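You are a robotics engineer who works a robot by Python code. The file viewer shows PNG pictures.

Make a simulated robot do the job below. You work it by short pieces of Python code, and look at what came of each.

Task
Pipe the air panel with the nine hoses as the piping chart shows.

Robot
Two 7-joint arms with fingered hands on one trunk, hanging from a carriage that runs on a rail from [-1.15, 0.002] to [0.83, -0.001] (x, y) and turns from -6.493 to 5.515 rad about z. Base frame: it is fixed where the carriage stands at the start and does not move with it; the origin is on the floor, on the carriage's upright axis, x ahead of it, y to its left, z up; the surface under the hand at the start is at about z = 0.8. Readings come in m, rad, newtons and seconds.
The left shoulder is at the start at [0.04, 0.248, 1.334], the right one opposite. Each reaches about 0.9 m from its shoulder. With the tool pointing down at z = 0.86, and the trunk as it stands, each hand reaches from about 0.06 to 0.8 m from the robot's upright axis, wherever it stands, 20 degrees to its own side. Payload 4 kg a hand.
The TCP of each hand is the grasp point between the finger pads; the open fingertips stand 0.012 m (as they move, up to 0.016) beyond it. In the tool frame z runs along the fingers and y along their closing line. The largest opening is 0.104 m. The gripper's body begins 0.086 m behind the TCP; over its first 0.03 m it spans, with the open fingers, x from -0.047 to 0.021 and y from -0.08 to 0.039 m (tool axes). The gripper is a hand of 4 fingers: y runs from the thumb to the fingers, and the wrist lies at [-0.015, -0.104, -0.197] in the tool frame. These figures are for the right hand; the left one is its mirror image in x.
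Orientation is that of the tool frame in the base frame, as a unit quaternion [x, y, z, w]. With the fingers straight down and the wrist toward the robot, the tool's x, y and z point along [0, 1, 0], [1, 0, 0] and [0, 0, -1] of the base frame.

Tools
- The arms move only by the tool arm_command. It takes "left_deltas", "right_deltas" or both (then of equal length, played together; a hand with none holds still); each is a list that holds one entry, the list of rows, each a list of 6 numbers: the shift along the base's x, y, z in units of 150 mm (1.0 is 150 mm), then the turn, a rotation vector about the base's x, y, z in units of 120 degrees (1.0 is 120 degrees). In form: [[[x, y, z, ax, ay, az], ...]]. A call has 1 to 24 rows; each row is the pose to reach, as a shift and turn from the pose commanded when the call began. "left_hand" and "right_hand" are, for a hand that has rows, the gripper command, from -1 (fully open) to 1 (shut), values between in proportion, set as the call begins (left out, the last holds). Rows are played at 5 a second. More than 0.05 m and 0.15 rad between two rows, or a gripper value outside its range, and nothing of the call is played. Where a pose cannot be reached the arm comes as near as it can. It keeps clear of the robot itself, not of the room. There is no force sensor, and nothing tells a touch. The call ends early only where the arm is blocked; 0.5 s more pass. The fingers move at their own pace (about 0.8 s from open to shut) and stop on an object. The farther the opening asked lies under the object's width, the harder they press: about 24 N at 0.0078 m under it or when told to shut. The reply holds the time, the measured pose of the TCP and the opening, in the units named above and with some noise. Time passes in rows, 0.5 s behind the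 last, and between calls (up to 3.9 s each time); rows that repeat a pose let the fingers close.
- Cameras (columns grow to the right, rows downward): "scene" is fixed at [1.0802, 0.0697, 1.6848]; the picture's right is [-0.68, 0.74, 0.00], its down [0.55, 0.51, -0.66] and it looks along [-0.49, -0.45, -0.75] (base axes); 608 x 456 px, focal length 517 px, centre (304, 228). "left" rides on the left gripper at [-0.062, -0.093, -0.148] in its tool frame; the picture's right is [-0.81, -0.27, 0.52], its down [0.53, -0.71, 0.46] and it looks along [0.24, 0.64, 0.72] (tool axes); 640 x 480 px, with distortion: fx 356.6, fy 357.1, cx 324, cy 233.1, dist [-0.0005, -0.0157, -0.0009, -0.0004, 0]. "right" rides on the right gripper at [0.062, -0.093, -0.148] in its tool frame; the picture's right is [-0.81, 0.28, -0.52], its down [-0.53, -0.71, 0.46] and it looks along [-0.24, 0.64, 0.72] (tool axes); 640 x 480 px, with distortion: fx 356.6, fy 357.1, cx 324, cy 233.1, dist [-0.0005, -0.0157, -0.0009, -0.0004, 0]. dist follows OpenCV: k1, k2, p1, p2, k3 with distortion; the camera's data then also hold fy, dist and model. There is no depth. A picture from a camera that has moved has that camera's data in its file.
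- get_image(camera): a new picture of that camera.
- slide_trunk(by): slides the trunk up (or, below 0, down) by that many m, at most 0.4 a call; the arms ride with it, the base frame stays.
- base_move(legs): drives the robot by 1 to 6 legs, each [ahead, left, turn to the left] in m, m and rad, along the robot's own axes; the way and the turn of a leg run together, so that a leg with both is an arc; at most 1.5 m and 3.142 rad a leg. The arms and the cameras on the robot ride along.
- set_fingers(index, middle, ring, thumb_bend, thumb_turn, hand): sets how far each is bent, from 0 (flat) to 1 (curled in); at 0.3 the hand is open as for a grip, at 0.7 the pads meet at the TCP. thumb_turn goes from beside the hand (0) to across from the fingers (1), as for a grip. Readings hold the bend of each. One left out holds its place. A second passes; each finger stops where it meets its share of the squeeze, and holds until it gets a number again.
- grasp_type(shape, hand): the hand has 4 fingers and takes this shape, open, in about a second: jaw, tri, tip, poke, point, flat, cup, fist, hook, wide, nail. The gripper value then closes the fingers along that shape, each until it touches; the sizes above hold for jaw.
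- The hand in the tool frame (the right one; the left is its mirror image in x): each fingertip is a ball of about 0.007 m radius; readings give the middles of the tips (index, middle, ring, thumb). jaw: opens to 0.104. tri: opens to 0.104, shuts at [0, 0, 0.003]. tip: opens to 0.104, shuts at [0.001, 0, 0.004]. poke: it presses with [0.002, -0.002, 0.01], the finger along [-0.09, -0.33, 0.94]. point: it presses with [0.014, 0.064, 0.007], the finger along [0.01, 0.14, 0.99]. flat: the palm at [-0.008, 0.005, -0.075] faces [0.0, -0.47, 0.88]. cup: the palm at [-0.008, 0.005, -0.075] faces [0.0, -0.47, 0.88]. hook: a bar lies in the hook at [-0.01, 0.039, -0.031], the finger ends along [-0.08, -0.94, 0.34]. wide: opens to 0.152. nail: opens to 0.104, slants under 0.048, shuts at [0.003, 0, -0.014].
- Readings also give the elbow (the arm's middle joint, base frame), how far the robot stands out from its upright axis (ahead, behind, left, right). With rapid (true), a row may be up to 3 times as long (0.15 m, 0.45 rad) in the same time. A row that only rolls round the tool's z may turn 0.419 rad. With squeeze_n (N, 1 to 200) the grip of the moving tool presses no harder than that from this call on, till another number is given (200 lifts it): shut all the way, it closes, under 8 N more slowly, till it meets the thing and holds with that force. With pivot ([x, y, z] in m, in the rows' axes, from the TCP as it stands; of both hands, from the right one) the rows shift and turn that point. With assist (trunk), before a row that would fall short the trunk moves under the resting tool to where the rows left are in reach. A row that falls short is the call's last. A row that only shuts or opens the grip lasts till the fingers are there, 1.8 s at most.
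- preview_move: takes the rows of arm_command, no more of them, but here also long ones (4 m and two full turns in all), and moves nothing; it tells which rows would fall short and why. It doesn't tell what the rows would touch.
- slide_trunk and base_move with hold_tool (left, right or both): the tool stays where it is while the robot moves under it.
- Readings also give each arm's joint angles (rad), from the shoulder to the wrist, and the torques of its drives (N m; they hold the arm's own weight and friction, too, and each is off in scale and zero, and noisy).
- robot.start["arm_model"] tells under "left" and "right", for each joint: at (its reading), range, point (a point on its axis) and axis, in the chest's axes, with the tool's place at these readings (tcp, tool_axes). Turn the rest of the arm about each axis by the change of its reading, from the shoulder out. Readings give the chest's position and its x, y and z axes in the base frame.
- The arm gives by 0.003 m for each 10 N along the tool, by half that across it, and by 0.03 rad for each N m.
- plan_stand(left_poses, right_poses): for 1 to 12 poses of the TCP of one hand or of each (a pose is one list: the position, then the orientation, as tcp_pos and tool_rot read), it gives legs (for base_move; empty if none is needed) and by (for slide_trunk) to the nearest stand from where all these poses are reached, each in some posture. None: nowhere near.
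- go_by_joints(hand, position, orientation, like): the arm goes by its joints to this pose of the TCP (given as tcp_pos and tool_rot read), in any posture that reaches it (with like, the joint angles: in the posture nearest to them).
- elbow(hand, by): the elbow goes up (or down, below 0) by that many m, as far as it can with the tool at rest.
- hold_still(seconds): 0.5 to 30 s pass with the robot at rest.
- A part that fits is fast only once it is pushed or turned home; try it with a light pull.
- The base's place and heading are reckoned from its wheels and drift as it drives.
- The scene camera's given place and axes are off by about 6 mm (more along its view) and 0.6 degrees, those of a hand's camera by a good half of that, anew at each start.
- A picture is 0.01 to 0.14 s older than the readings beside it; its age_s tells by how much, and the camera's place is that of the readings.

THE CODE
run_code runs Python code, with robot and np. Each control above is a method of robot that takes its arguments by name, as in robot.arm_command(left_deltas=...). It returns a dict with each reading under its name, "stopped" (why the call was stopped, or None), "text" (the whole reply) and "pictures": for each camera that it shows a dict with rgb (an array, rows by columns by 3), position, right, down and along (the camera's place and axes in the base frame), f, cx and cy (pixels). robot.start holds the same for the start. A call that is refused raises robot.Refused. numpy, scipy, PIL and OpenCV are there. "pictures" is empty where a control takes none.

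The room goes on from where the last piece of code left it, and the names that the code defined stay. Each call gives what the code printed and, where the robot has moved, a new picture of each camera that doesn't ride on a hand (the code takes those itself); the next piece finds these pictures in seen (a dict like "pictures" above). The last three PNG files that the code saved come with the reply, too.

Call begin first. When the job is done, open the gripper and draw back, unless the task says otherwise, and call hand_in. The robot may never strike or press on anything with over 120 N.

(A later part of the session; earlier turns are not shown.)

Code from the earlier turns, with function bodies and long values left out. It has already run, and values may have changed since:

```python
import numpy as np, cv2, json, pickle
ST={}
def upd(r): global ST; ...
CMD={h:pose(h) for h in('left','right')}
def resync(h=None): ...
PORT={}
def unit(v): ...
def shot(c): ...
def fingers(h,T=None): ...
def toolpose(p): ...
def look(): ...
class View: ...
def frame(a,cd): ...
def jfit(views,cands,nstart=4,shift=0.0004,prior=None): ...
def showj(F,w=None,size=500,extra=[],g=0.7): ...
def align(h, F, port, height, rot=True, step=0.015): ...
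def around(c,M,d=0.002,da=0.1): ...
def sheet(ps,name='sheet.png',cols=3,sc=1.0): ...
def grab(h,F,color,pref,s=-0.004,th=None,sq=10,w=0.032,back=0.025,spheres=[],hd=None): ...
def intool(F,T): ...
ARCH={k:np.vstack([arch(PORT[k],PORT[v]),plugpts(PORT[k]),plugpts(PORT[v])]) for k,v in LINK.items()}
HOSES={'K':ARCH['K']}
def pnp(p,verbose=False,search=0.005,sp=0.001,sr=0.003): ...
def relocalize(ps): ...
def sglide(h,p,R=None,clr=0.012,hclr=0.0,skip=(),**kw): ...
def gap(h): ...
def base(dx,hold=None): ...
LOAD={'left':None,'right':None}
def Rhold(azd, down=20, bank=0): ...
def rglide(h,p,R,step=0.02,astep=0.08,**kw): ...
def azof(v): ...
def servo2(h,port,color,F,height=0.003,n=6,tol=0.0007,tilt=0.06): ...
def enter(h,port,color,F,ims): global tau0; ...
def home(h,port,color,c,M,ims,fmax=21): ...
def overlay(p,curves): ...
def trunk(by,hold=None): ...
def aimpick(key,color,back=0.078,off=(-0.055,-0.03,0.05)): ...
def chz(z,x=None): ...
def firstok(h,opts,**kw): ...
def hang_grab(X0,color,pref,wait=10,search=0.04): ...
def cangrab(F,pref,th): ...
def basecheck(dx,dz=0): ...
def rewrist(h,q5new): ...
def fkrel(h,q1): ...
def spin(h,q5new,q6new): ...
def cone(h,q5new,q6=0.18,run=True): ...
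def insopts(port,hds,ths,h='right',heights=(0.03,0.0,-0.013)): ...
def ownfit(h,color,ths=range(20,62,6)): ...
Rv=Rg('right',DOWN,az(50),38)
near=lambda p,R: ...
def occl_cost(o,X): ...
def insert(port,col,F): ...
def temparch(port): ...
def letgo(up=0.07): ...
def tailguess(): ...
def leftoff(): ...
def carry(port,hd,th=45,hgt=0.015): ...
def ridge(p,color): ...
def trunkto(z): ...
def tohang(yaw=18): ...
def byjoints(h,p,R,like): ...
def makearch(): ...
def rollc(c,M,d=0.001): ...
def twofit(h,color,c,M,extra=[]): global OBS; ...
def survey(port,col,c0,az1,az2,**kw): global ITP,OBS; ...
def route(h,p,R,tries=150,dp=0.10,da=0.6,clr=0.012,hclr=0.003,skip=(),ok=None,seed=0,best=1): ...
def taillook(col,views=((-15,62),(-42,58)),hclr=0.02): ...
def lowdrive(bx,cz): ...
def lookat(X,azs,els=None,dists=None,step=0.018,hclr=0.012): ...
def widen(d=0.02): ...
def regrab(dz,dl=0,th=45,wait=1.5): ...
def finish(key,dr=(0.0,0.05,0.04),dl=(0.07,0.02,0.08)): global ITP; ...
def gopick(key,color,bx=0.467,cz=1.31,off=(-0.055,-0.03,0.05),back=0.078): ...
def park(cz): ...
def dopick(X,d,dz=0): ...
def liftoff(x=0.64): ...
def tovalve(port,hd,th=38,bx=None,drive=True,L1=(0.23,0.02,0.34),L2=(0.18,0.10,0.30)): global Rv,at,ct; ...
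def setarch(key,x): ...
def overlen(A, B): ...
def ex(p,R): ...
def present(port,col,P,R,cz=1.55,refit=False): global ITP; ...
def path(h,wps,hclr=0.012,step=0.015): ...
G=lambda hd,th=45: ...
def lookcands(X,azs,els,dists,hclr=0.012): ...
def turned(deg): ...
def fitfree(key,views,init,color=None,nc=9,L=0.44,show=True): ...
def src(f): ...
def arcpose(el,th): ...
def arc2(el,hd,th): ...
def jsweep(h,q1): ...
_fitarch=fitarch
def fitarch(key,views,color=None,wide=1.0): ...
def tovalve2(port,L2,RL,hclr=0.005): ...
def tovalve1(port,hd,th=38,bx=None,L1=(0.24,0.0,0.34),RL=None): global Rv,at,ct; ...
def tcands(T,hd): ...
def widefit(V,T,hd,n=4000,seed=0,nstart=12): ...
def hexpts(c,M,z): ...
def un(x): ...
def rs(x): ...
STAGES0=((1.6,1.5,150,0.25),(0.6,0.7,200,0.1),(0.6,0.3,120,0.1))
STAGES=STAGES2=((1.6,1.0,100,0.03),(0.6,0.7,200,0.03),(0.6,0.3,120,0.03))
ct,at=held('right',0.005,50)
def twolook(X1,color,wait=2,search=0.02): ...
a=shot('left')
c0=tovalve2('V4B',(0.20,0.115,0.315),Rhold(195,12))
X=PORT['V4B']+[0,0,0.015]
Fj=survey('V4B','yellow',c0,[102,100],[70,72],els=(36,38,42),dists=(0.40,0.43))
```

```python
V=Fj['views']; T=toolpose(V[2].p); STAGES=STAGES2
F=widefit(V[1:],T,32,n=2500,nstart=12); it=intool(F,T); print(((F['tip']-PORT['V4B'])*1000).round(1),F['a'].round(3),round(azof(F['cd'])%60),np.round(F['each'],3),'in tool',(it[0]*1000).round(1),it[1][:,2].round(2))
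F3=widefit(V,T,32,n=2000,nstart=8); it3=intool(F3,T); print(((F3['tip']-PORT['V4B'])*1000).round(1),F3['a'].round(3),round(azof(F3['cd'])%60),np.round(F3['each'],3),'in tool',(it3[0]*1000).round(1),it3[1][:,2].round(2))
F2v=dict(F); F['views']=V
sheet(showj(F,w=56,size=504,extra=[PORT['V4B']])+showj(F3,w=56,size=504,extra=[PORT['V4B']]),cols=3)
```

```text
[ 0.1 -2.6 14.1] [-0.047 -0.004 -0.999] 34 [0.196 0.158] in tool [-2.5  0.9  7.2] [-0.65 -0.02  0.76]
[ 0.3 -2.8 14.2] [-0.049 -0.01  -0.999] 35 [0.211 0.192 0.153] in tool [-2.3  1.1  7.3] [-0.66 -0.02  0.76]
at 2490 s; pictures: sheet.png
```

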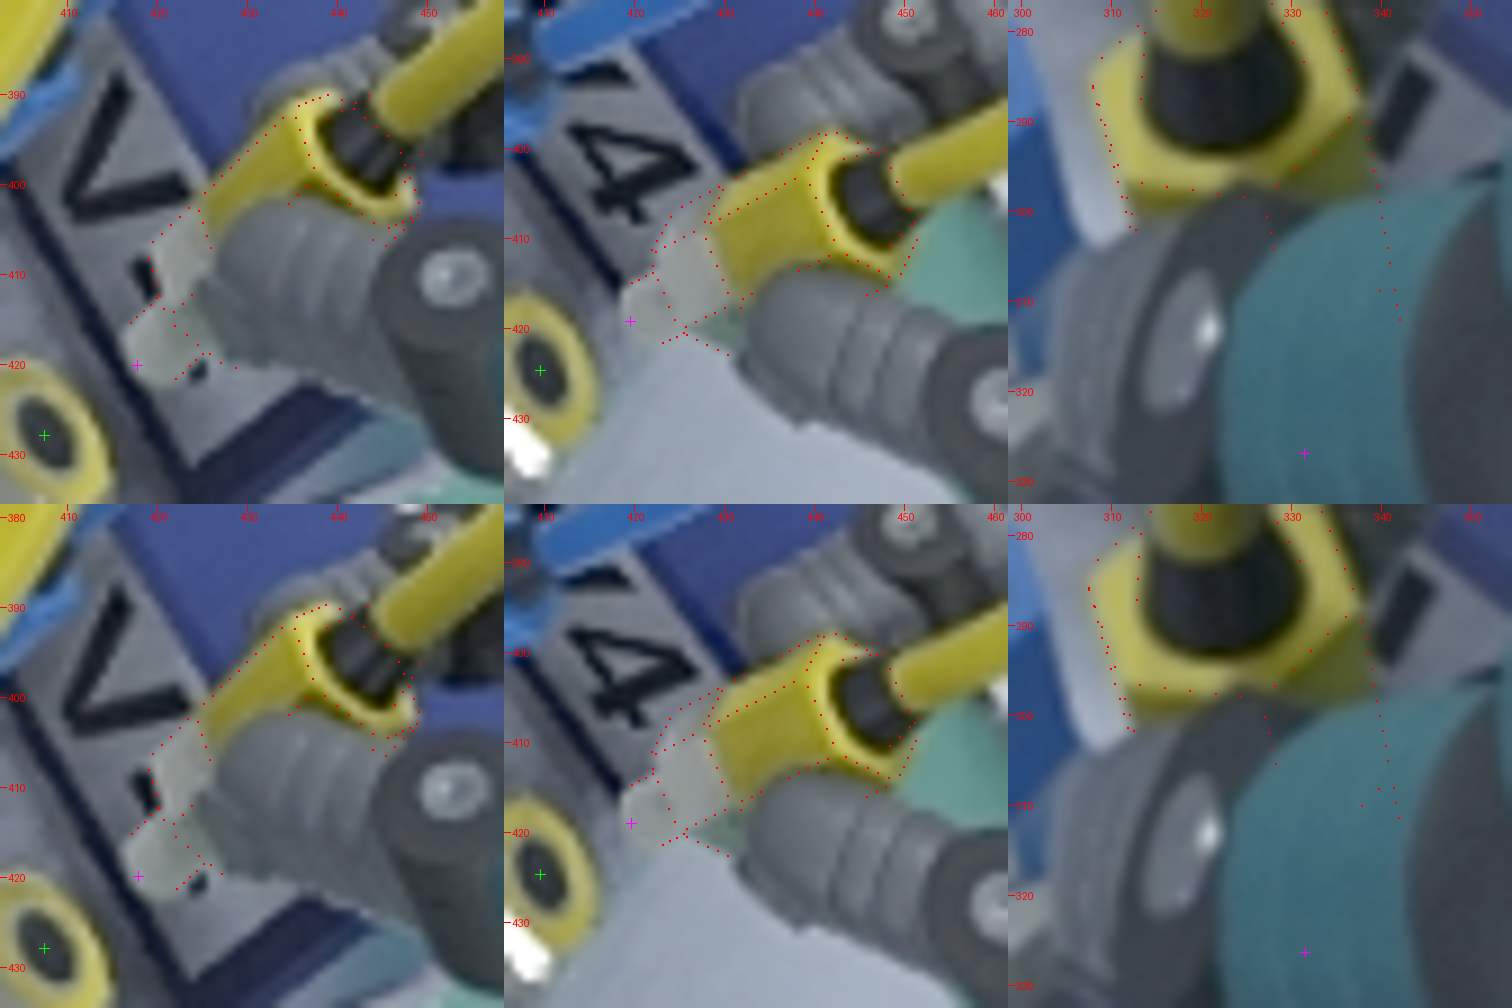

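```python
ITP=it3
c,M,ok=insert('V4B','yellow',F3); print(ok,gap('left'))
```

```text
aligned [-0.3 -0.1  6.3] [-0.002 -0.002 -1.   ]
servo [-0.6 -0.1  2. ] [-0.003 -0.001 -1.   ] [0.209 0.166] in tool [-2.3  0.8  7.1] [-0.65 -0.02  0.76] 24.2
nom 2.0 depth 0.8 lat 1.1 a [ 0.03 -0.05 -1.  ] F [-0.8  0.7  0.9] gap 24.2 sc 0.19
nom 4.0 depth 1.8 lat -0.3 a [ 0.01 -0.01 -1.  ] F [-0.9  1.1  2.5] gap 23.0 sc 0.23
nom 7.0 depth 3.7 lat -0.2 a [-0.02 -0.   -1.  ] F [-1.1  0.8  5.7] gap 23.0 sc 0.23
nom 10.0 depth 6.1 lat -0.0 a [-0.  0. -1.] F [-0.9  1.2  7.3] gap 22.6 sc 0.24
home depth 7.2 a [ 0.01 -0.03 -1.  ] F [-0.5  0.4  9.3] gap 22.7 sc 0.21
home depth 8.6 a [-0.02 -0.03 -1.  ] F [ 0.2 -0.  12.3] gap 22.7 sc 0.22
home depth 13.1 a [ 0.01  0.03 -1.  ] F [-0.3  0.  12. ] gap 22.7 sc 0.21
pull [ 1.4 -0.  -7. ] depth 13.0
holds True
True 15.3
at 2499 s; pictures: scene, sheet.png
```

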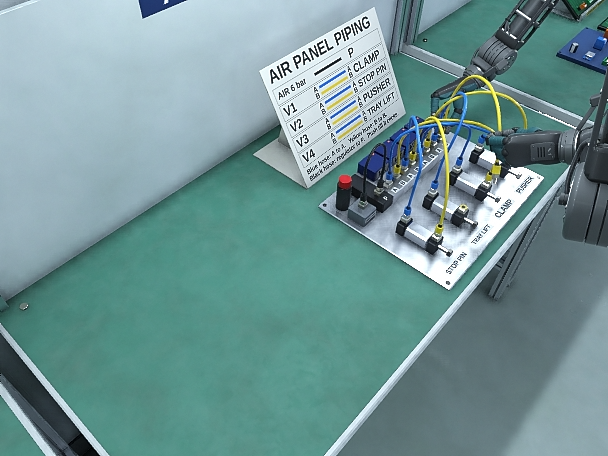

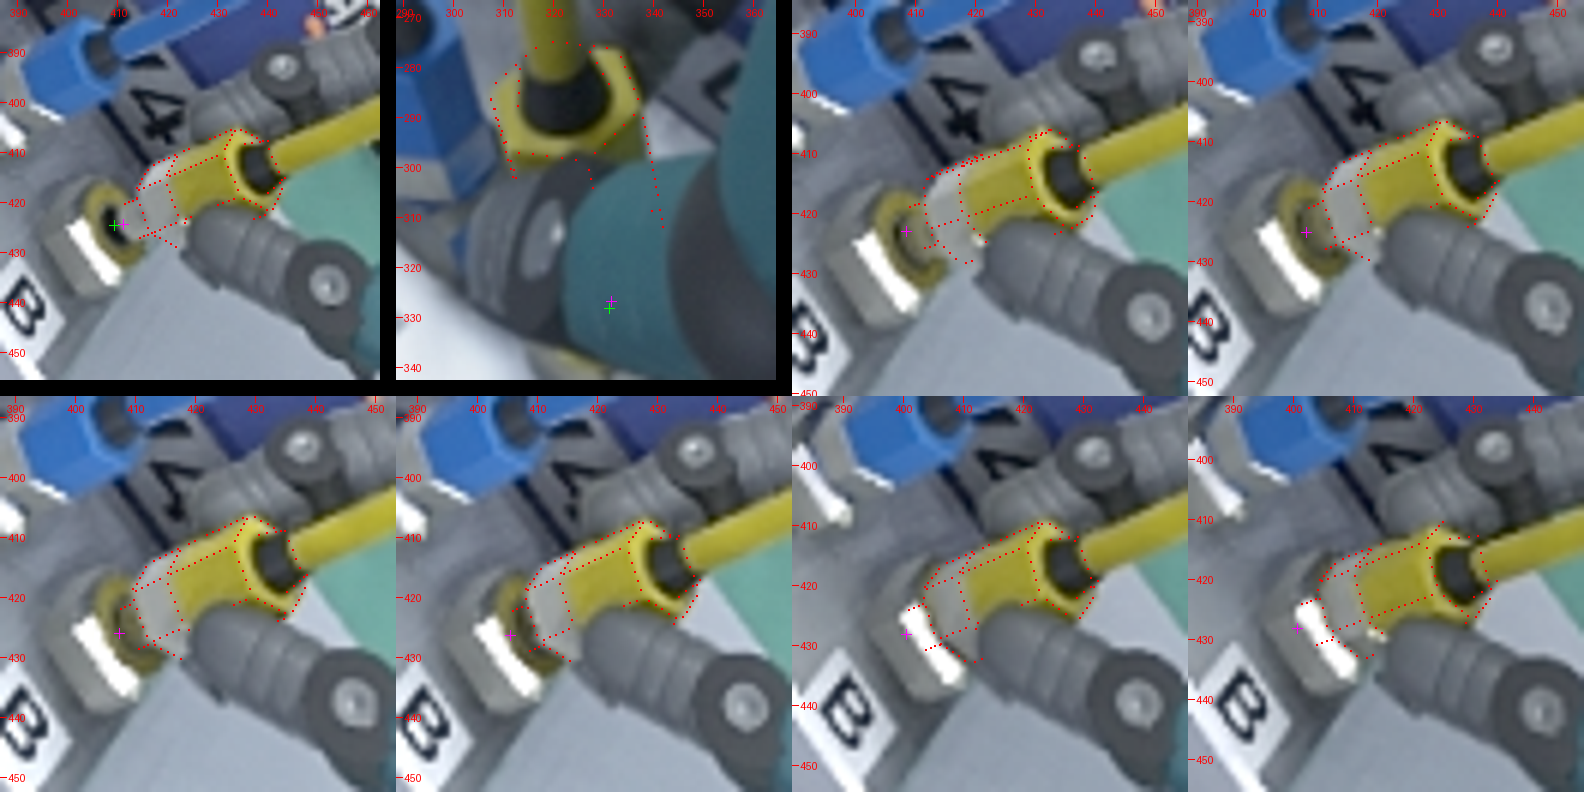

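```python
ITP=None; letgo(0.10)
t,_=CMD['left']; print(t)
rglide('left',[t[0]+0.01,t[1]+0.025,1.04],CMD['left'][1],step=0.018,astep=0.08,hclr=0.008,dp=0.03,da=0.2)
rglide('left',[0.23,-0.165,1.04],Rhold(184,0),step=0.018,astep=0.08,hclr=0.008,dp=0.03,da=0.3)
trunk(1.55-ST['chest position'][2],'left')
temparch('V4B'); ARCH['tmp']=HOSES['tmp']
v0=pnp(shot('right'))
rglide('right',[0.0,-0.35,1.19],G(5,45),step=0.02,hclr=0.025); upd(robot.hold_still(seconds=1))
vs=[v0,pnp(shot('left')),pnp(shot('right'))]
_fitarch('tmp',vs,color='yellow',wide=2); fitfree('tmp',vs,HOSES['tmp'][:49:6],color='yellow',L=0.385); print(HOSES['tmp'][:49:6].round(3))
sheet([overlay(x,[HOSES[k][:49:2] for k in ('tmp','V3B','V4A')]) for x in vs],cols=2); print(gap('left'))
```

```text
[ 0.188  -0.2025  1.0263]
route left 0 [0.104 0.054 0.278 0.529] [-0.44  0.58 -1.28  1.93  1.7   1.48  0.07]
route left 0 [0.072 0.02  0.285 0.573] [-0.02  0.99 -1.53  1.69  0.84  1.05  1.08]
trunk [0.1215, -0.0005, 1.5473] None
route right 0 [0.202 0.115 0.29  0.166] [ 0.2   1.3  -0.97  2.35  0.31 -0.36  1.63]
tmp [ 23.  -4. -14.   5.  12.  15.] 426
tmp 232
[[ 0.057 -0.375  0.888]
 [ 0.061 -0.362  0.938]
 [ 0.065 -0.343  0.982]
 [ 0.088 -0.312  1.01 ]
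 [ 0.113 -0.278  1.031]
 [ 0.14  -0.242  1.049]
 [ 0.169 -0.206  1.062]
 [ 0.203 -0.172  1.063]
 [ 0.244 -0.161  1.043]]
16.5
at 2516 s; pictures: scene, sheet.png
```

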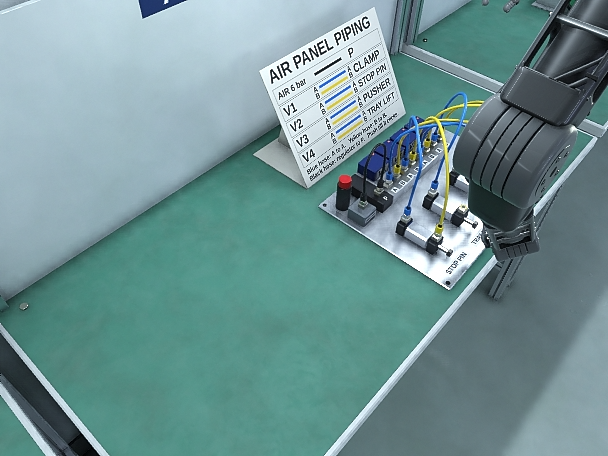

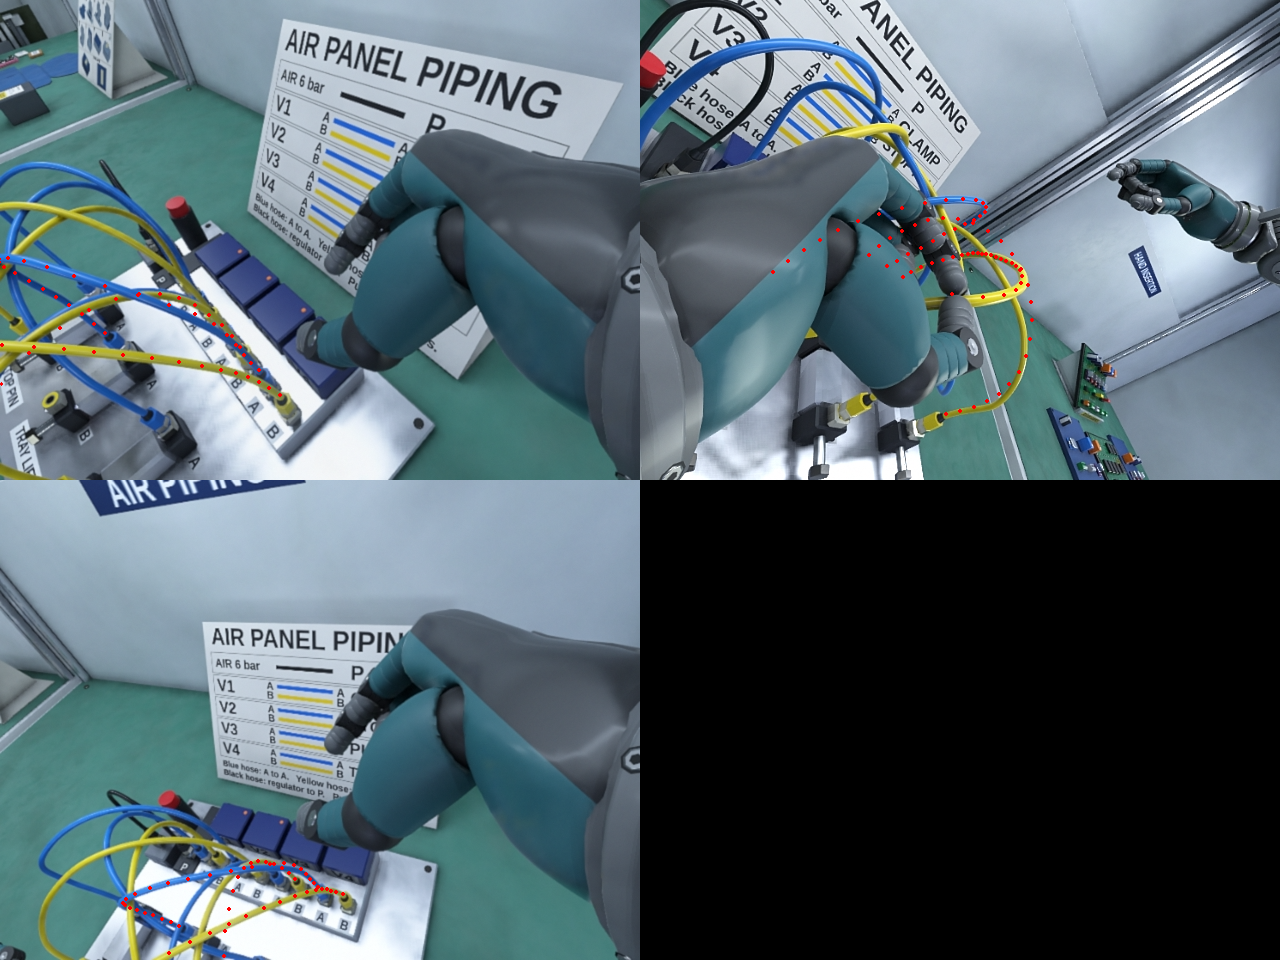

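```python
fitfree('V3B',vs,HOSES['V3B'][:49:6]+np.outer(np.sin(np.linspace(0,np.pi,9)),[0.012,0.008,-0.005]),L=0.44); print(HOSES['V3B'][:49:8].round(3).tolist())
widen(0.012); STAGES=((1.6,1.5,150,0.1),(0.6,0.7,200,0.03),(0.6,0.3,120,0.03))
Fa=taillook('yellow',views=((-20,62),(-45,58)),hclr=0.015)
```

```text
V3B 352
[[0.122, -0.374, 0.888], [0.14, -0.362, 0.96], [0.135, -0.319, 1.012], [0.116, -0.262, 1.031], [0.071, -0.206, 1.016], [0.029, -0.185, 0.961], [0.019, -0.201, 0.89]]
route right 16 [0.14  0.026 0.044 0.168] [-0.98 -0.05 -0.43  1.68 -0.35  0.37  1.12]
route right 0 [0.148 0.05  0.039 0.036] [-1.11 -0.33 -0.44  1.48  0.16  0.7   0.54]
locate [ 0.2799 -0.1644  0.9801] [ 0.21   0.025 -0.977] corner az 39 col [0.27, 0.26] res 0.0 [np.float64(0.083), np.float64(0.1)]
refit [ 0.2813 -0.1629  0.984 ] [ 0.55 -0.07 -0.83] 50 [np.float64(0.151), np.float64(0.137)]
[-0.546, 0.185, -1.237, 1.473, 1.412, 1.213, -0.061]
at 2527 s; pictures: scene, sheet.png
```

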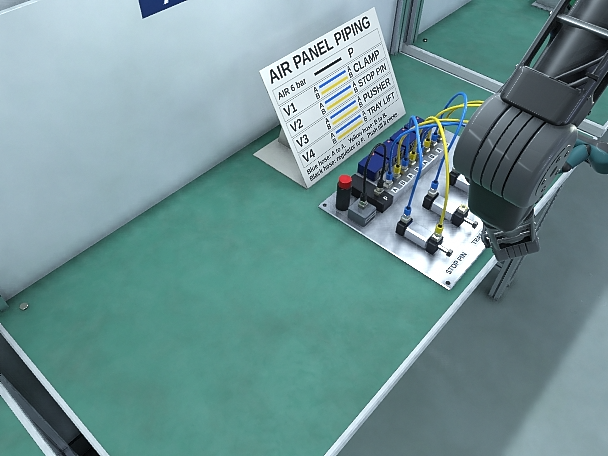

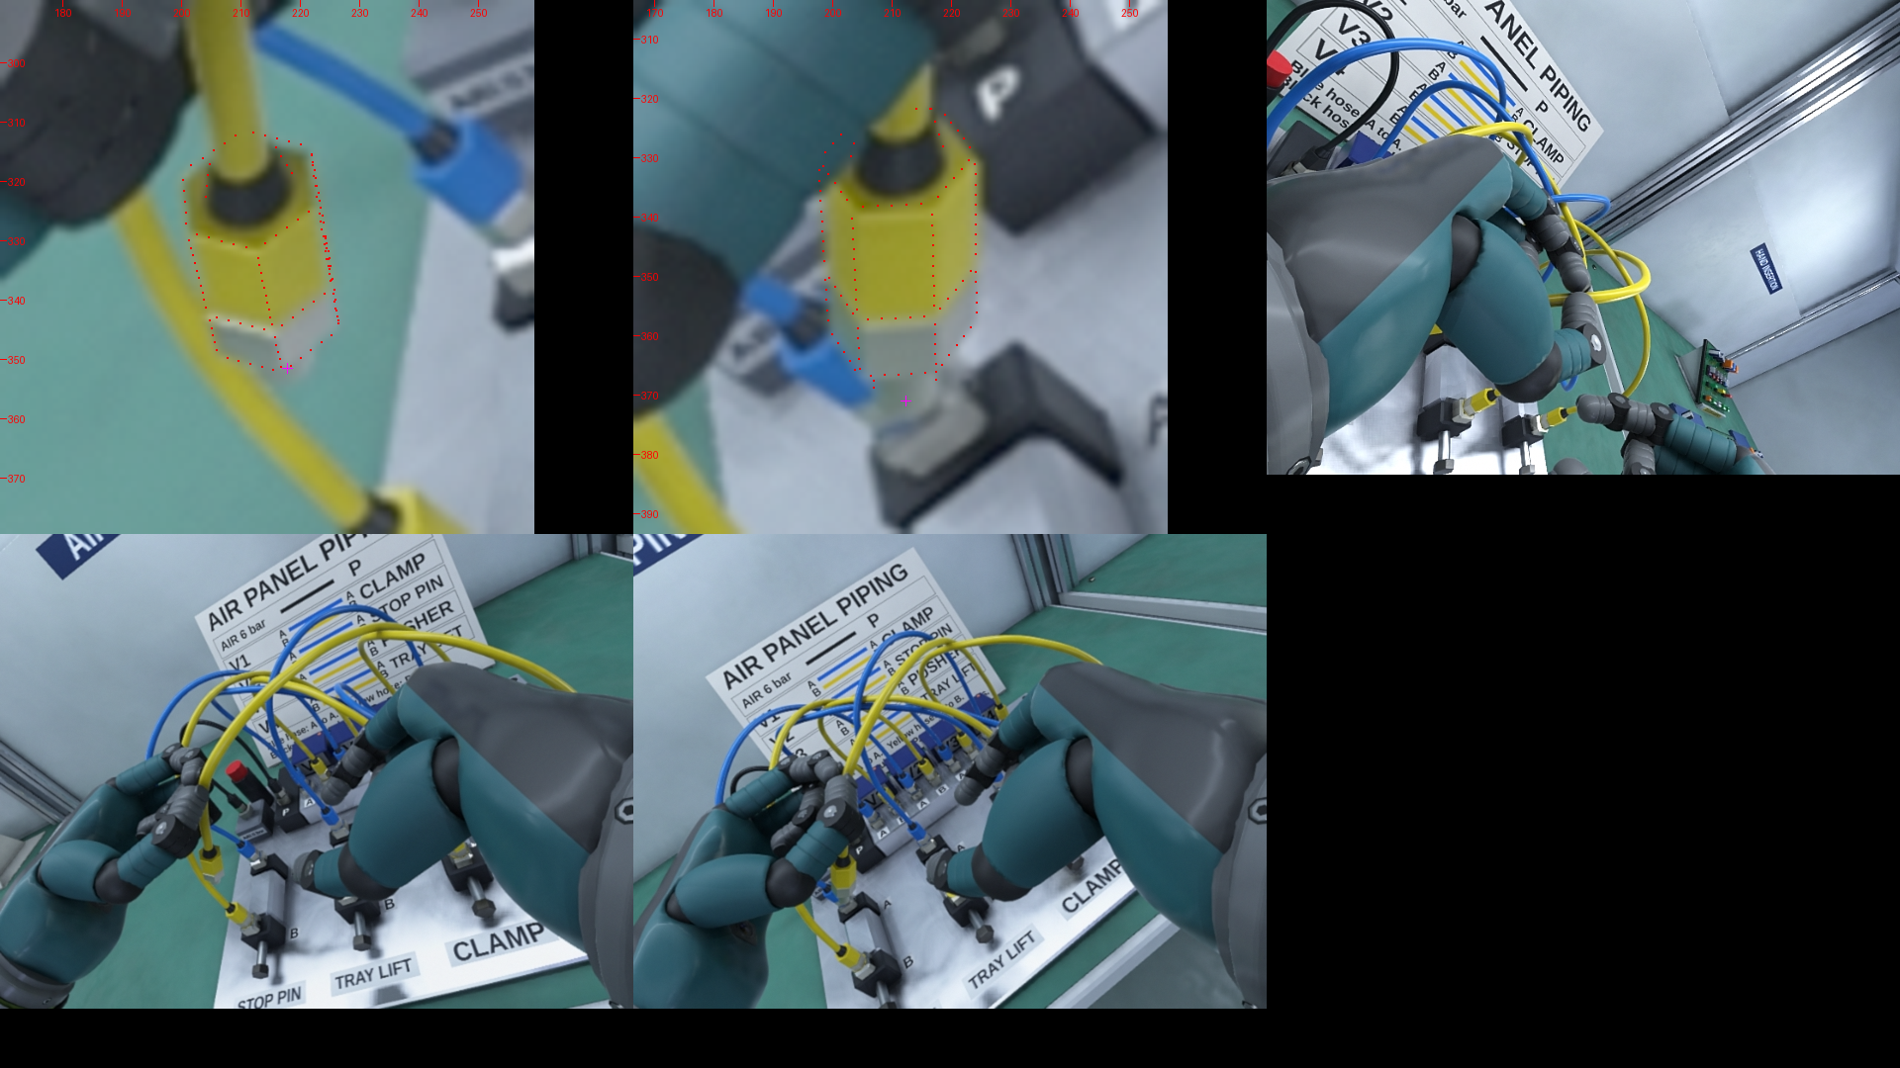

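```python
LOAD['left']=None
for pref in (-20,-75):
    for th in (42,46,50): cangrab(Fa,pref,th)
T_=HOSES.pop('tmp'); insopts('TB',[-100,-90,-80,-70,-60,-50,-40,-30],[42,46]); HOSES['tmp']=T_
```

```text
42 -16 (array([-0.15,  0.25, -1.41,  1.32,  1.26,  0.78,  0.4 ]), array([0.104, 0.028, 0.007, 0.645])) True 
46 -16 (array([-0.13,  0.23, -1.44,  1.25,  1.18,  0.83,  0.54]), array([0.101, 0.028, 0.008, 0.634])) True 
50 -16 (array([-0.11,  0.21, -1.47,  1.18,  1.11,  0.9 ,  0.67]), array([0.098, 0.029, 0.009, 0.607])) True 
42 -78 (array([-0.48, -0.13, -1.15,  1.3 ,  1.76,  1.19,  0.26]), array([ 0.12 ,  0.039, -0.009,  0.271])) True 
46 -78 (array([-0.47, -0.15, -1.17,  1.23,  1.7 ,  1.22,  0.37]), array([ 0.12 ,  0.041, -0.005,  0.254])) True 
50 -78 (array([-0.45, -0.17, -1.18,  1.16,  1.64,  1.25,  0.48]), array([ 0.12 ,  0.042, -0.003,  0.232])) True 
TB th 42 -100:10/49 -90:10/63 -80:10/58 -70:10/50 -60:10/39 -50:10/30 -40:10/19 -30:10/6
TB th 46 -100:10/56 -90:10/64 -80:10/59 -70:10/51 -60:10/40 -50:10/30 -40:10/19 -30:10/5
at 2527 s; pictures: scene
```

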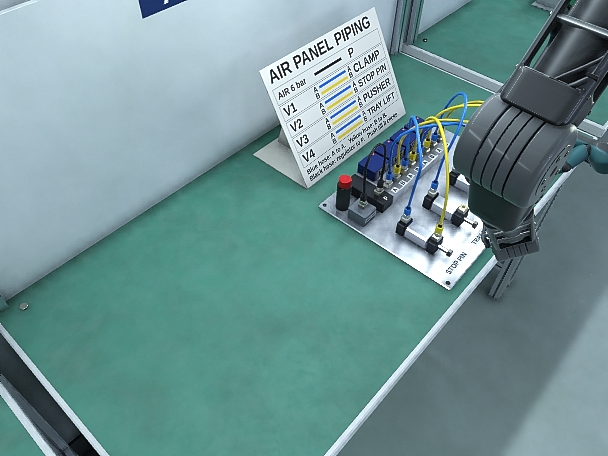

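```python
ims=grab('right',Fa,'yellow',-20,s=-0.005,th=46,spheres=fingers('left')); sheet(ims+[shot('left')],cols=3)
```

```text
grab shift [0.3 0.4 0.2] col 0.61 [np.float64(0.139)]
closed 0.0078 [0.0021 0.0089 0.0045] [ 0.0001 -0.0147  0.0033] gap 23.7
at 2533 s; pictures: scene, sheet.png
```

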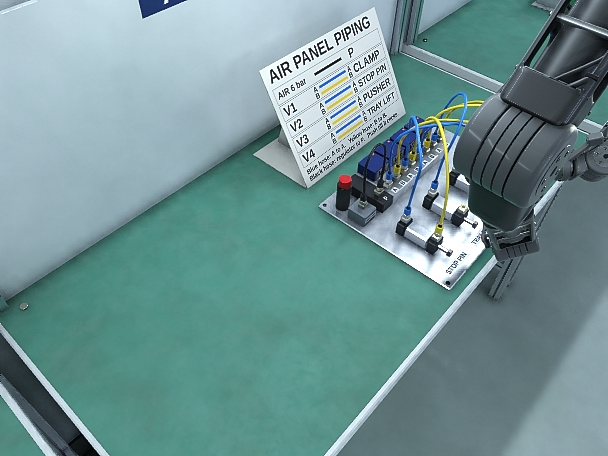

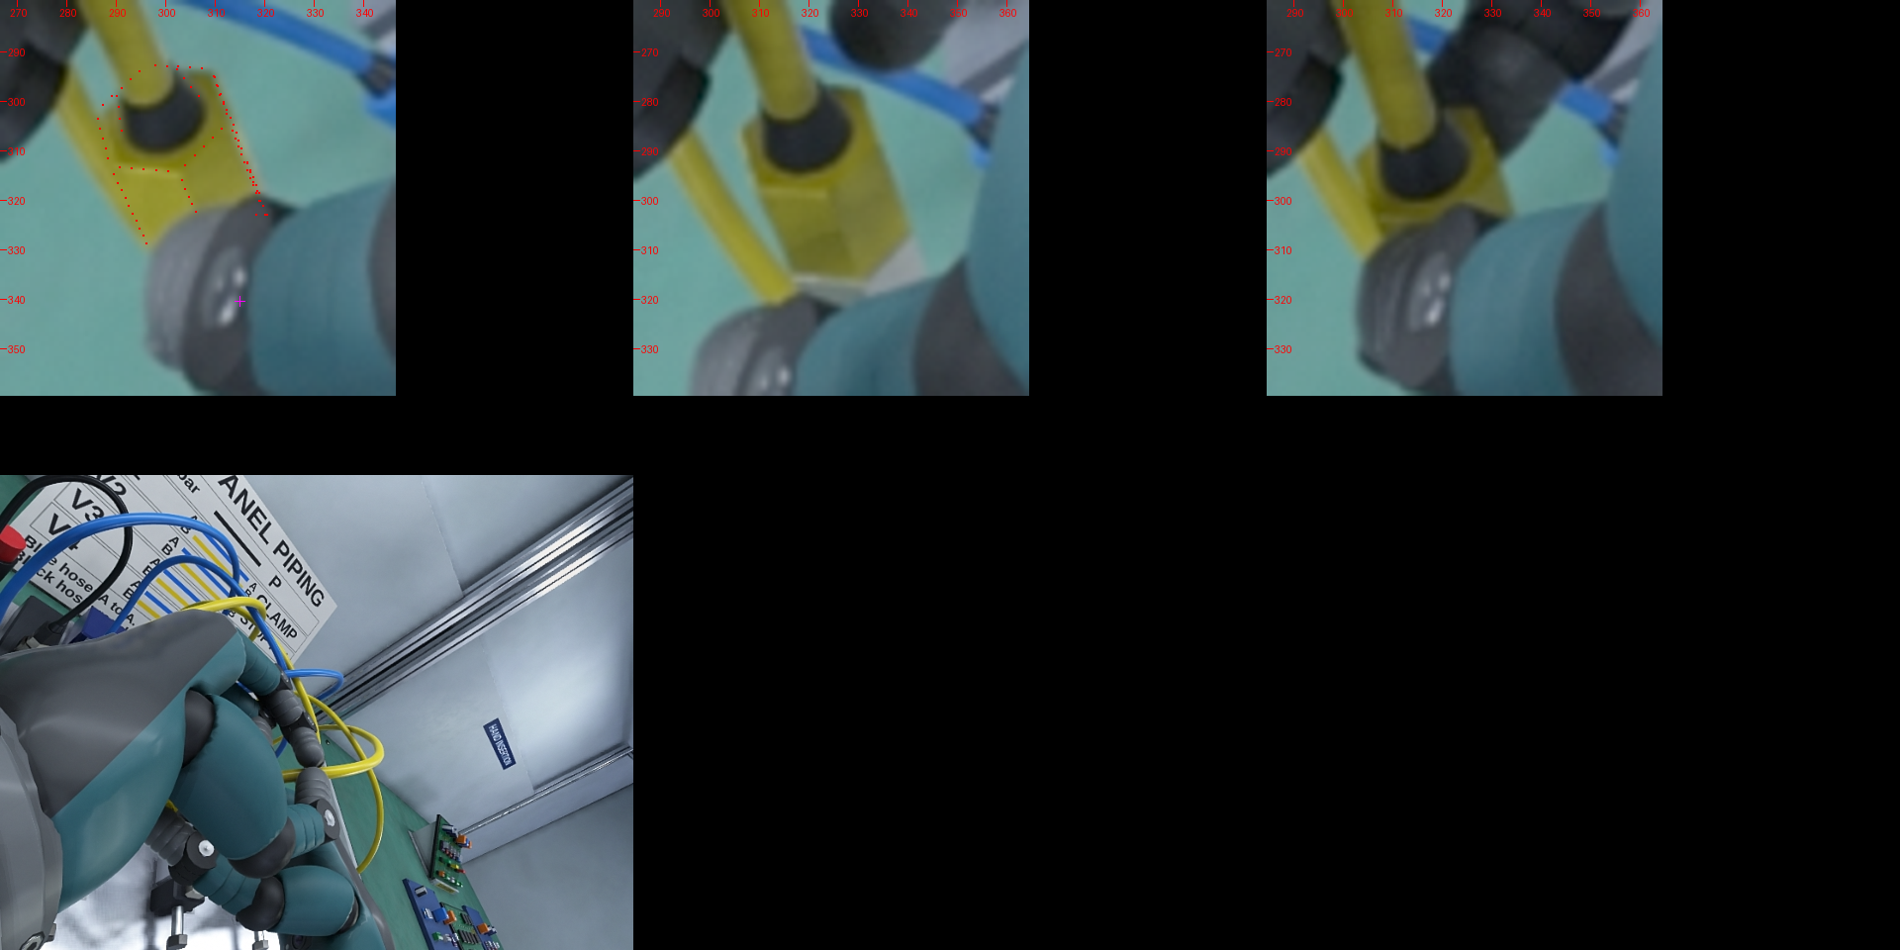

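```python
vr=shot('right'); T=toolpose(vr); STAGES=STAGES2
cg=T[0]+T[1].apply([-0.002,-0.003,0.006]); rng=np.random.default_rng(0); cands=[]
for k in range(1500):
    th=rng.uniform(35,58); a_=T[1].apply(unit([-np.sin(np.radians(th)),rng.uniform(-0.15,0.15),np.cos(np.radians(th))]))
    cands.append((cg+rng.normal(size=3)*0.002,frame(a_,unit(T[1].apply([0.7,rng.uniform(-0.2,0.2),0.7])))))
pr=lambda c_,M_: 0.004*((T[1].inv().apply(c_-T[0])[1]+0.003)/0.001)**2
F=jfit([View(vr,cg,'yellow',fingers('right',T)+fingers('left'))],cands,nstart=8,prior=pr); it=intool(F,T); print((it[0]*1000).round(1),it[1][:,2].round(2),F['each'],np.array(ST['right_fingertips'])[[0,3]])
sheet(showj(F,w=70,size=560),cols=1)
```

```text
[-3.3 -2.7  9.7] [-0.77 -0.21  0.6 ] [np.float64(0.125)] [[ 0.0021  0.0089  0.0045]
 [ 0.0001 -0.0147  0.0033]]
at 2533 s; pictures: sheet.png
```

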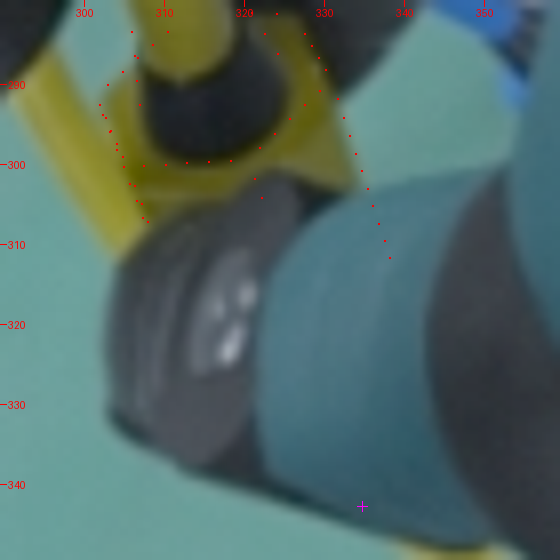

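```python
TMP=HOSES.pop('tmp')[:49]; leftoff(); a0=shot('right')
t,R=CMD['left']; sglide('left',t+[0.10,0.0,0.02],R,hclr=0.015)
trunk(-0.05,'right'); base(0.32-ST['chest position'][0],'right'); print(gap('right'),CMD['left'][0],ST['right_joint angles'])
path('right',[([0.26,-0.165,0.965],G(-45,55)),([0.245,-0.185,0.94],G(-68,46))]); print(gap('right'),ST['right_joint angles'])
a=shot('right'); b=shot('left'); relocalize([a,b])
c0=carry('TB',-68,46); a1=shot('right')
YMIN=-1; X=PORT['TB']+[0,0,0.015]
for a_ in (-35,-25,-15,-5,5,15,25,35):
    cs=lookcands(X,[a_],(14,20,27,34),(0.28,0.31,0.34)); print(a_,[(round(float(c_[0]),2),c_[1].round(2).tolist(),c_[3]) for c_ in cs[:1]])
sheet([a0,a,a1,b],cols=2)
```

```text
right gap 22.4
trunk [0.1207, -0.0004, 1.5025] None
base [0.3209, -0.0017, 1.5007] [0.3224, 0.001, -1.577]
24.3 [ 0.6005 -0.1606  1.0113] [-0.152, 0.831, -1.442, 1.731, 1.148, 0.881, 0.684]
path (array([-0.54,  0.34, -1.04,  1.73,  1.8 ,  1.38, -0.19]), array([0.074, 0.046, 0.276, 0.611]))
24.3 [-0.531, 0.351, -1.056, 1.738, 1.812, 1.395, -0.195]
reloc 9 [ 0.7 -0.4  0.4] rms 0.15
reloc 9 [0.  0.  0.1] rms 0.14
route right 0 [0.078 0.047 0.284 0.62 ] [-0.53  0.36 -1.03  1.77  1.83  1.37 -0.22]
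24.3 [-0.475, 0.332, -1.04, 1.609, 1.834, 1.344, -0.117]
-35 [(1.39, [0.4, -0.28, 0.89], (-35, 27, 0.34, (470, 330), -120, np.float64(0.0), np.float64(0.032)))]
-25 [(1.13, [0.4, -0.26, 0.86], (-25, 27, 0.31, (500, 400), -120, np.float64(0.0), np.float64(0.034)))]
-15 [(0.82, [0.39, -0.3, 0.89], (-15, 20, 0.34, (420, 420), -80, np.float64(0.0), np.float64(0.03)))]
-5 [(0.58, [0.4, -0.28, 0.89], (-5, 14, 0.34, (420, 420), -60, np.float64(0.0), np.float64(0.034)))]
5 [(0.56, [0.4, -0.26, 0.86], (5, 14, 0.31, (500, 400), -60, np.float64(0.23), np.float64(0.031)))]
15 [(0.31, [0.41, -0.23, 0.86], (15, 14, 0.31, (500, 400), -60, np.float64(0.0), np.float64(0.042)))]
25 [(0.35, [0.39, -0.18, 0.86], (25, 14, 0.31, (470, 330), -60, np.float64(0.0), np.float64(0.028)))]
35 [(0.39, [0.39, -0.15, 0.86], (35, 14, 0.31, (470, 330), -60, np.float64(0.0), np.float64(0.034)))]
at 2552 s; pictures: scene, sheet.png
```

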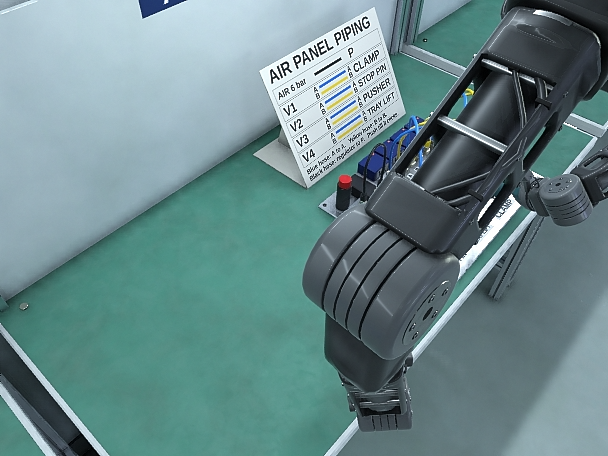

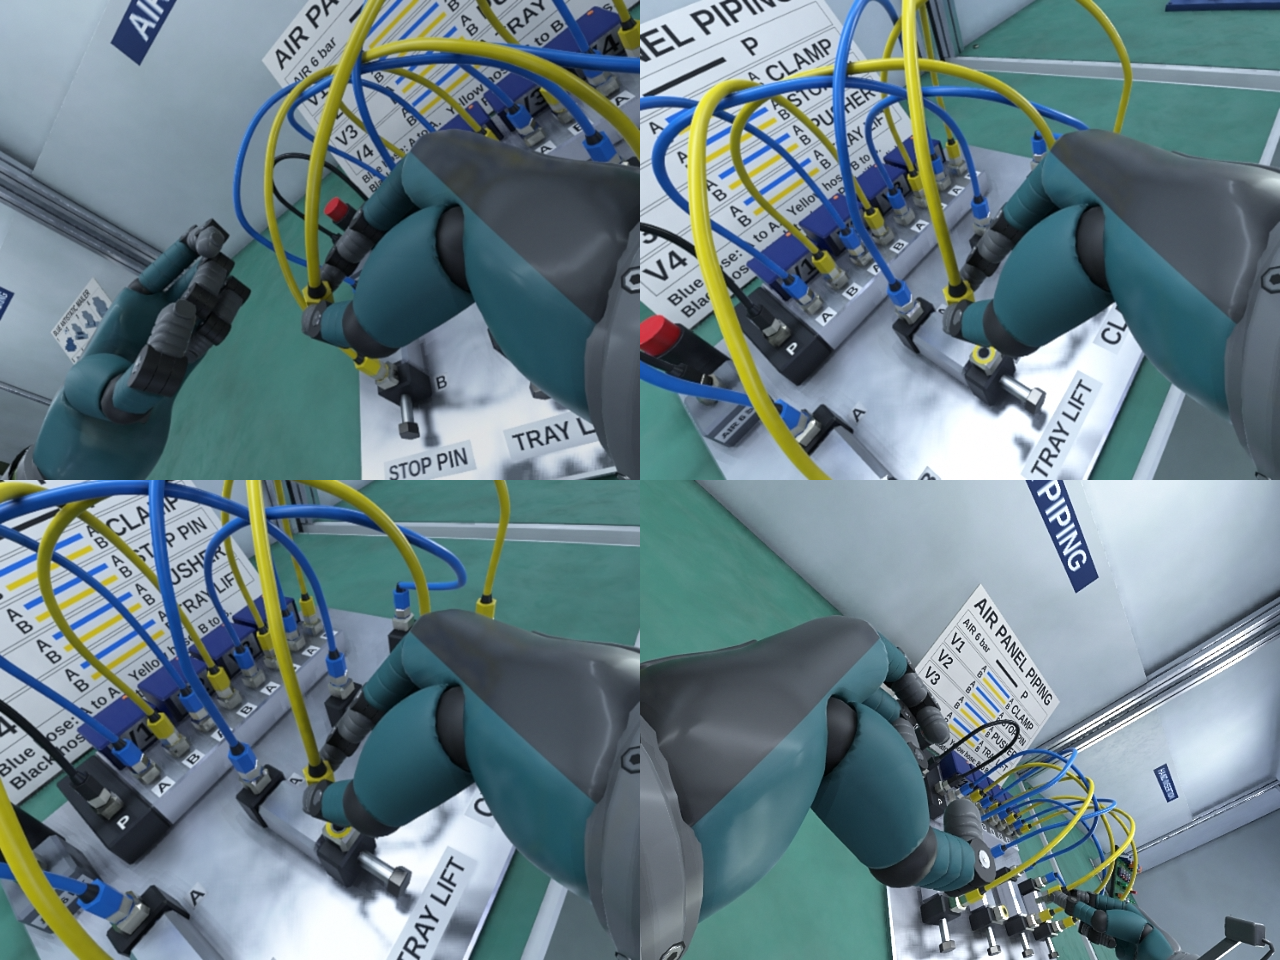

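```python
STAGES=((1.6,1.5,150,0.06),(0.6,0.7,200,0.03),(0.6,0.3,120,0.03))
Fj=survey('TB','yellow',c0,[24,20],[-16,-18],els=(16,20,27),dists=(0.32,0.34,0.36)); print(ST['left_joint angles'])
```

```text
route left 0 [0.035 0.027 0.121 0.674] [-0.04  0.55 -1.46  1.05  0.77  1.14  1.18]
look (24, 16, 0.32, (420, 370), -60, np.float64(0.0), np.float64(0.027)) 0.4 [ 0.393 -0.184  0.886]
route left 0 [0.021 0.029 0.129 0.69 ] [ 0.54  0.62 -1.88  1.05  0.48  0.73  1.9 ]
look (-16, 20, 0.34, (500, 400), -80, np.float64(0.0), np.float64(0.038)) 0.87 [ 0.41  -0.299  0.865]
pnp 4 d [-0.4  0.1 -0.2 -2.5 -0.3  1.4] rms 0.08
pnp 8 d [-1.2  0.2  1.6  1.3 -2.   1. ] rms 0.09
[-0.2 -4.4 12.9] [ 0.026 -0.041 -0.999] [0.122 0.24  0.145] in tool [-1.6 -1.  10.4] [-0.68 -0.01  0.73] 23.7 49.1
[0.593, 0.597, -1.979, 1.044, 0.593, 0.749, 1.854]
at 2560 s; pictures: scene, sheet.png
```

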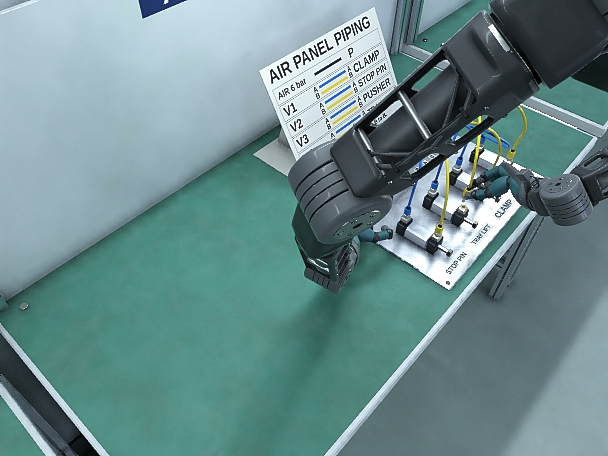

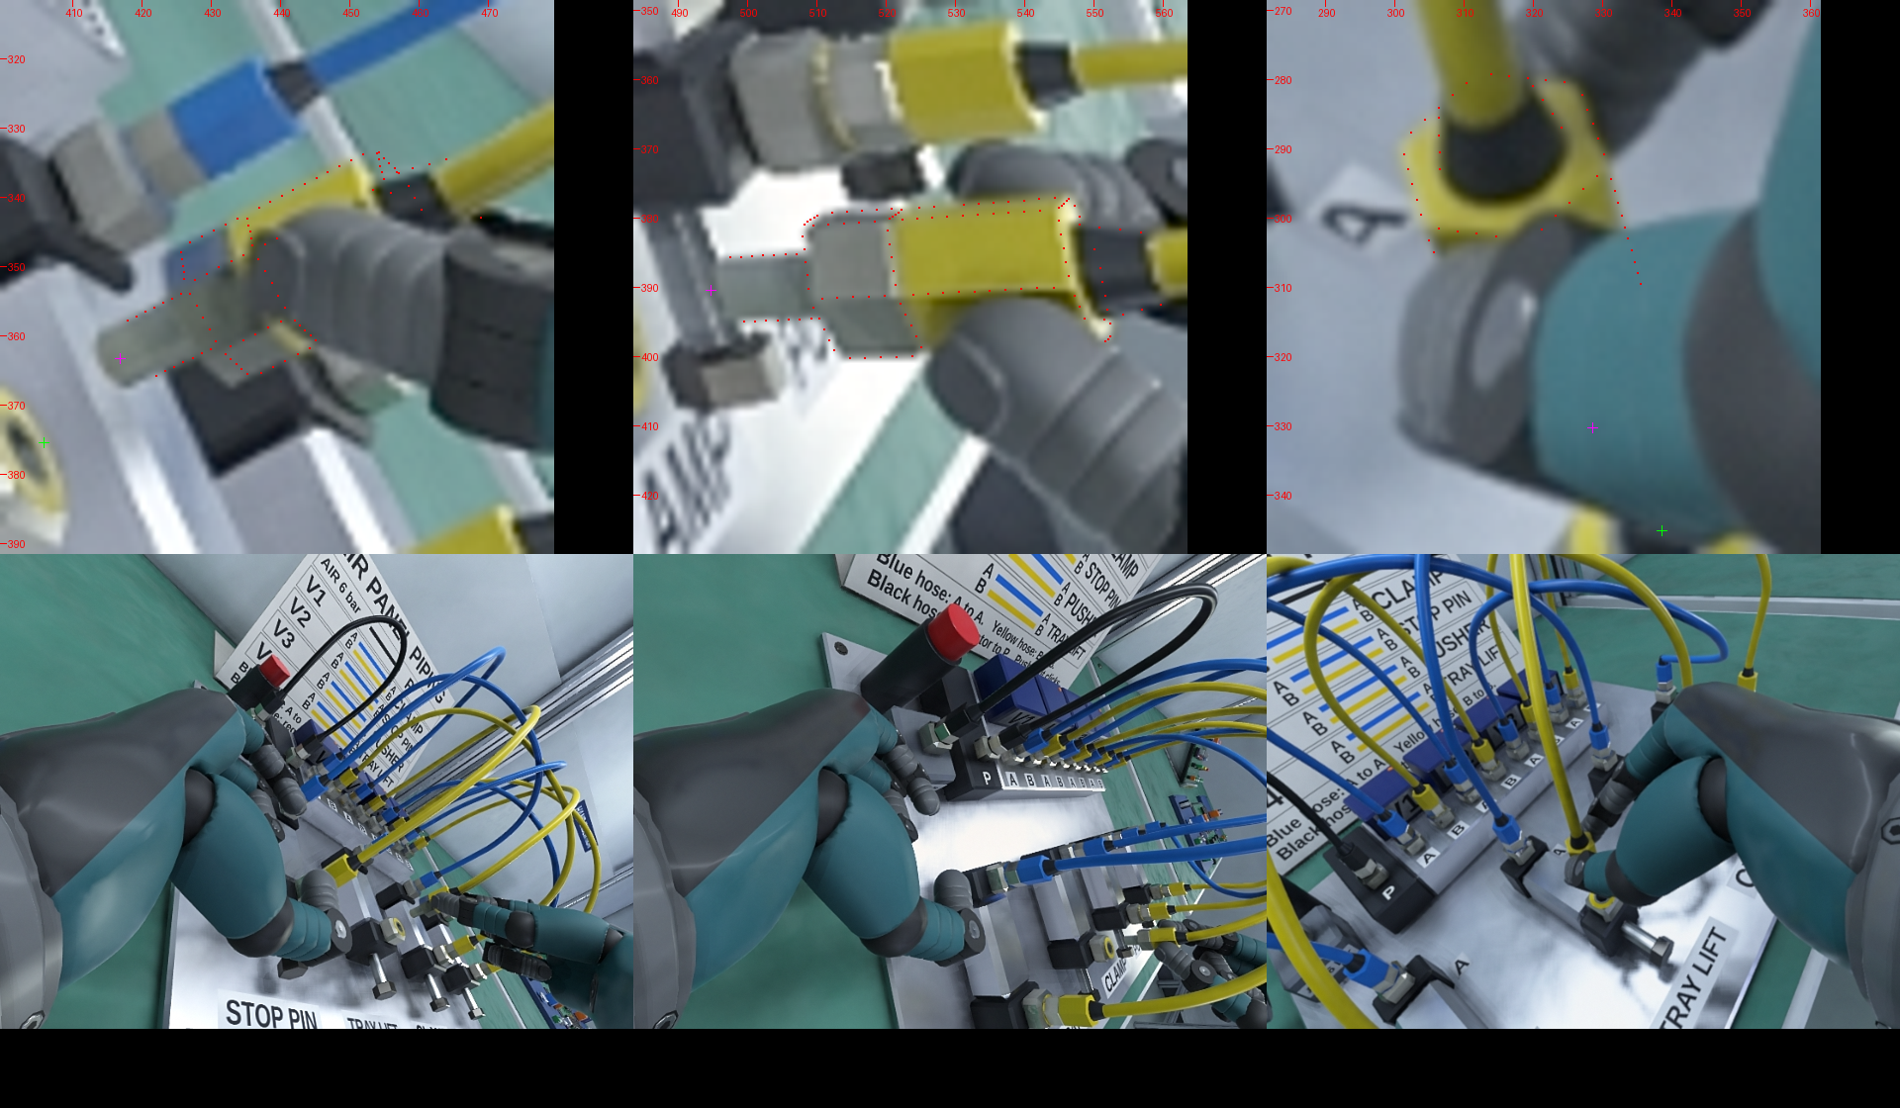

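```python
V=Fj['views']; T=toolpose(V[2].p); STAGES=STAGES2
F=jfit(V[1:],rollc(Fj['c'],Fj['M'])+around(Fj['c'],Fj['M'],0.0015,0.07),nstart=6); ITP=it=intool(F,T)
print(((F['tip']-PORT['TB'])*1000).round(1),F['a'].round(3),np.round(F['each'],3),'in tool',(it[0]*1000).round(1),it[1][:,2].round(2))
ims=[]; c,M=align('right',F,'TB',0.006); F=twofit('right','yellow',c,M); print('aligned',((F['tip']-PORT['TB'])*1000).round(1),F['a'].round(3))
c,M,F=enter('right','TB','yellow',F,ims); sheet(ims,cols=4)
```

```text
[ 2.1 -5.  13.4] [ 0.089 -0.053 -0.995] [0.25  0.148] in tool [-0.9 -1.5 10.4] [-0.66 -0.06  0.75]
aligned [0.8 0.1 5.6] [ 0.012  0.003 -1.   ]
servo [-0.2 -1.   4.6] [ 0.013 -0.002 -1.   ] [0.226 0.145] in tool [-0.8 -1.2 10.4] [-0.66 -0.07  0.75] 23.0
servo [-0.2  0.6  3.5] [ 0.015  0.003 -1.   ] [0.221 0.146] in tool [-0.7 -1.2 10.4] [-0.66 -0.07  0.75] 23.0
nom 2.0 depth 2.3 lat -0.4 a [ 0.04 -0.01 -1.  ] F [0.3 1.2 1.2] gap 23.0 sc 0.23
nom 4.0 depth 3.0 lat -0.4 a [ 0.06 -0.01 -1.  ] F [0.1 1.1 2.6] gap 23.0 sc 0.23
nom 7.0 depth 4.1 lat -0.3 a [ 0.04 -0.   -1.  ] F [0.2 1.3 4.8] gap 23.4 sc 0.21
nom 10.0 depth 6.6 lat -0.2 a [ 0.05  0.   -1.  ] F [-0.2  2.3  7. ] gap 23.4 sc 0.21
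at 2565 s; pictures: scene, sheet.png
```

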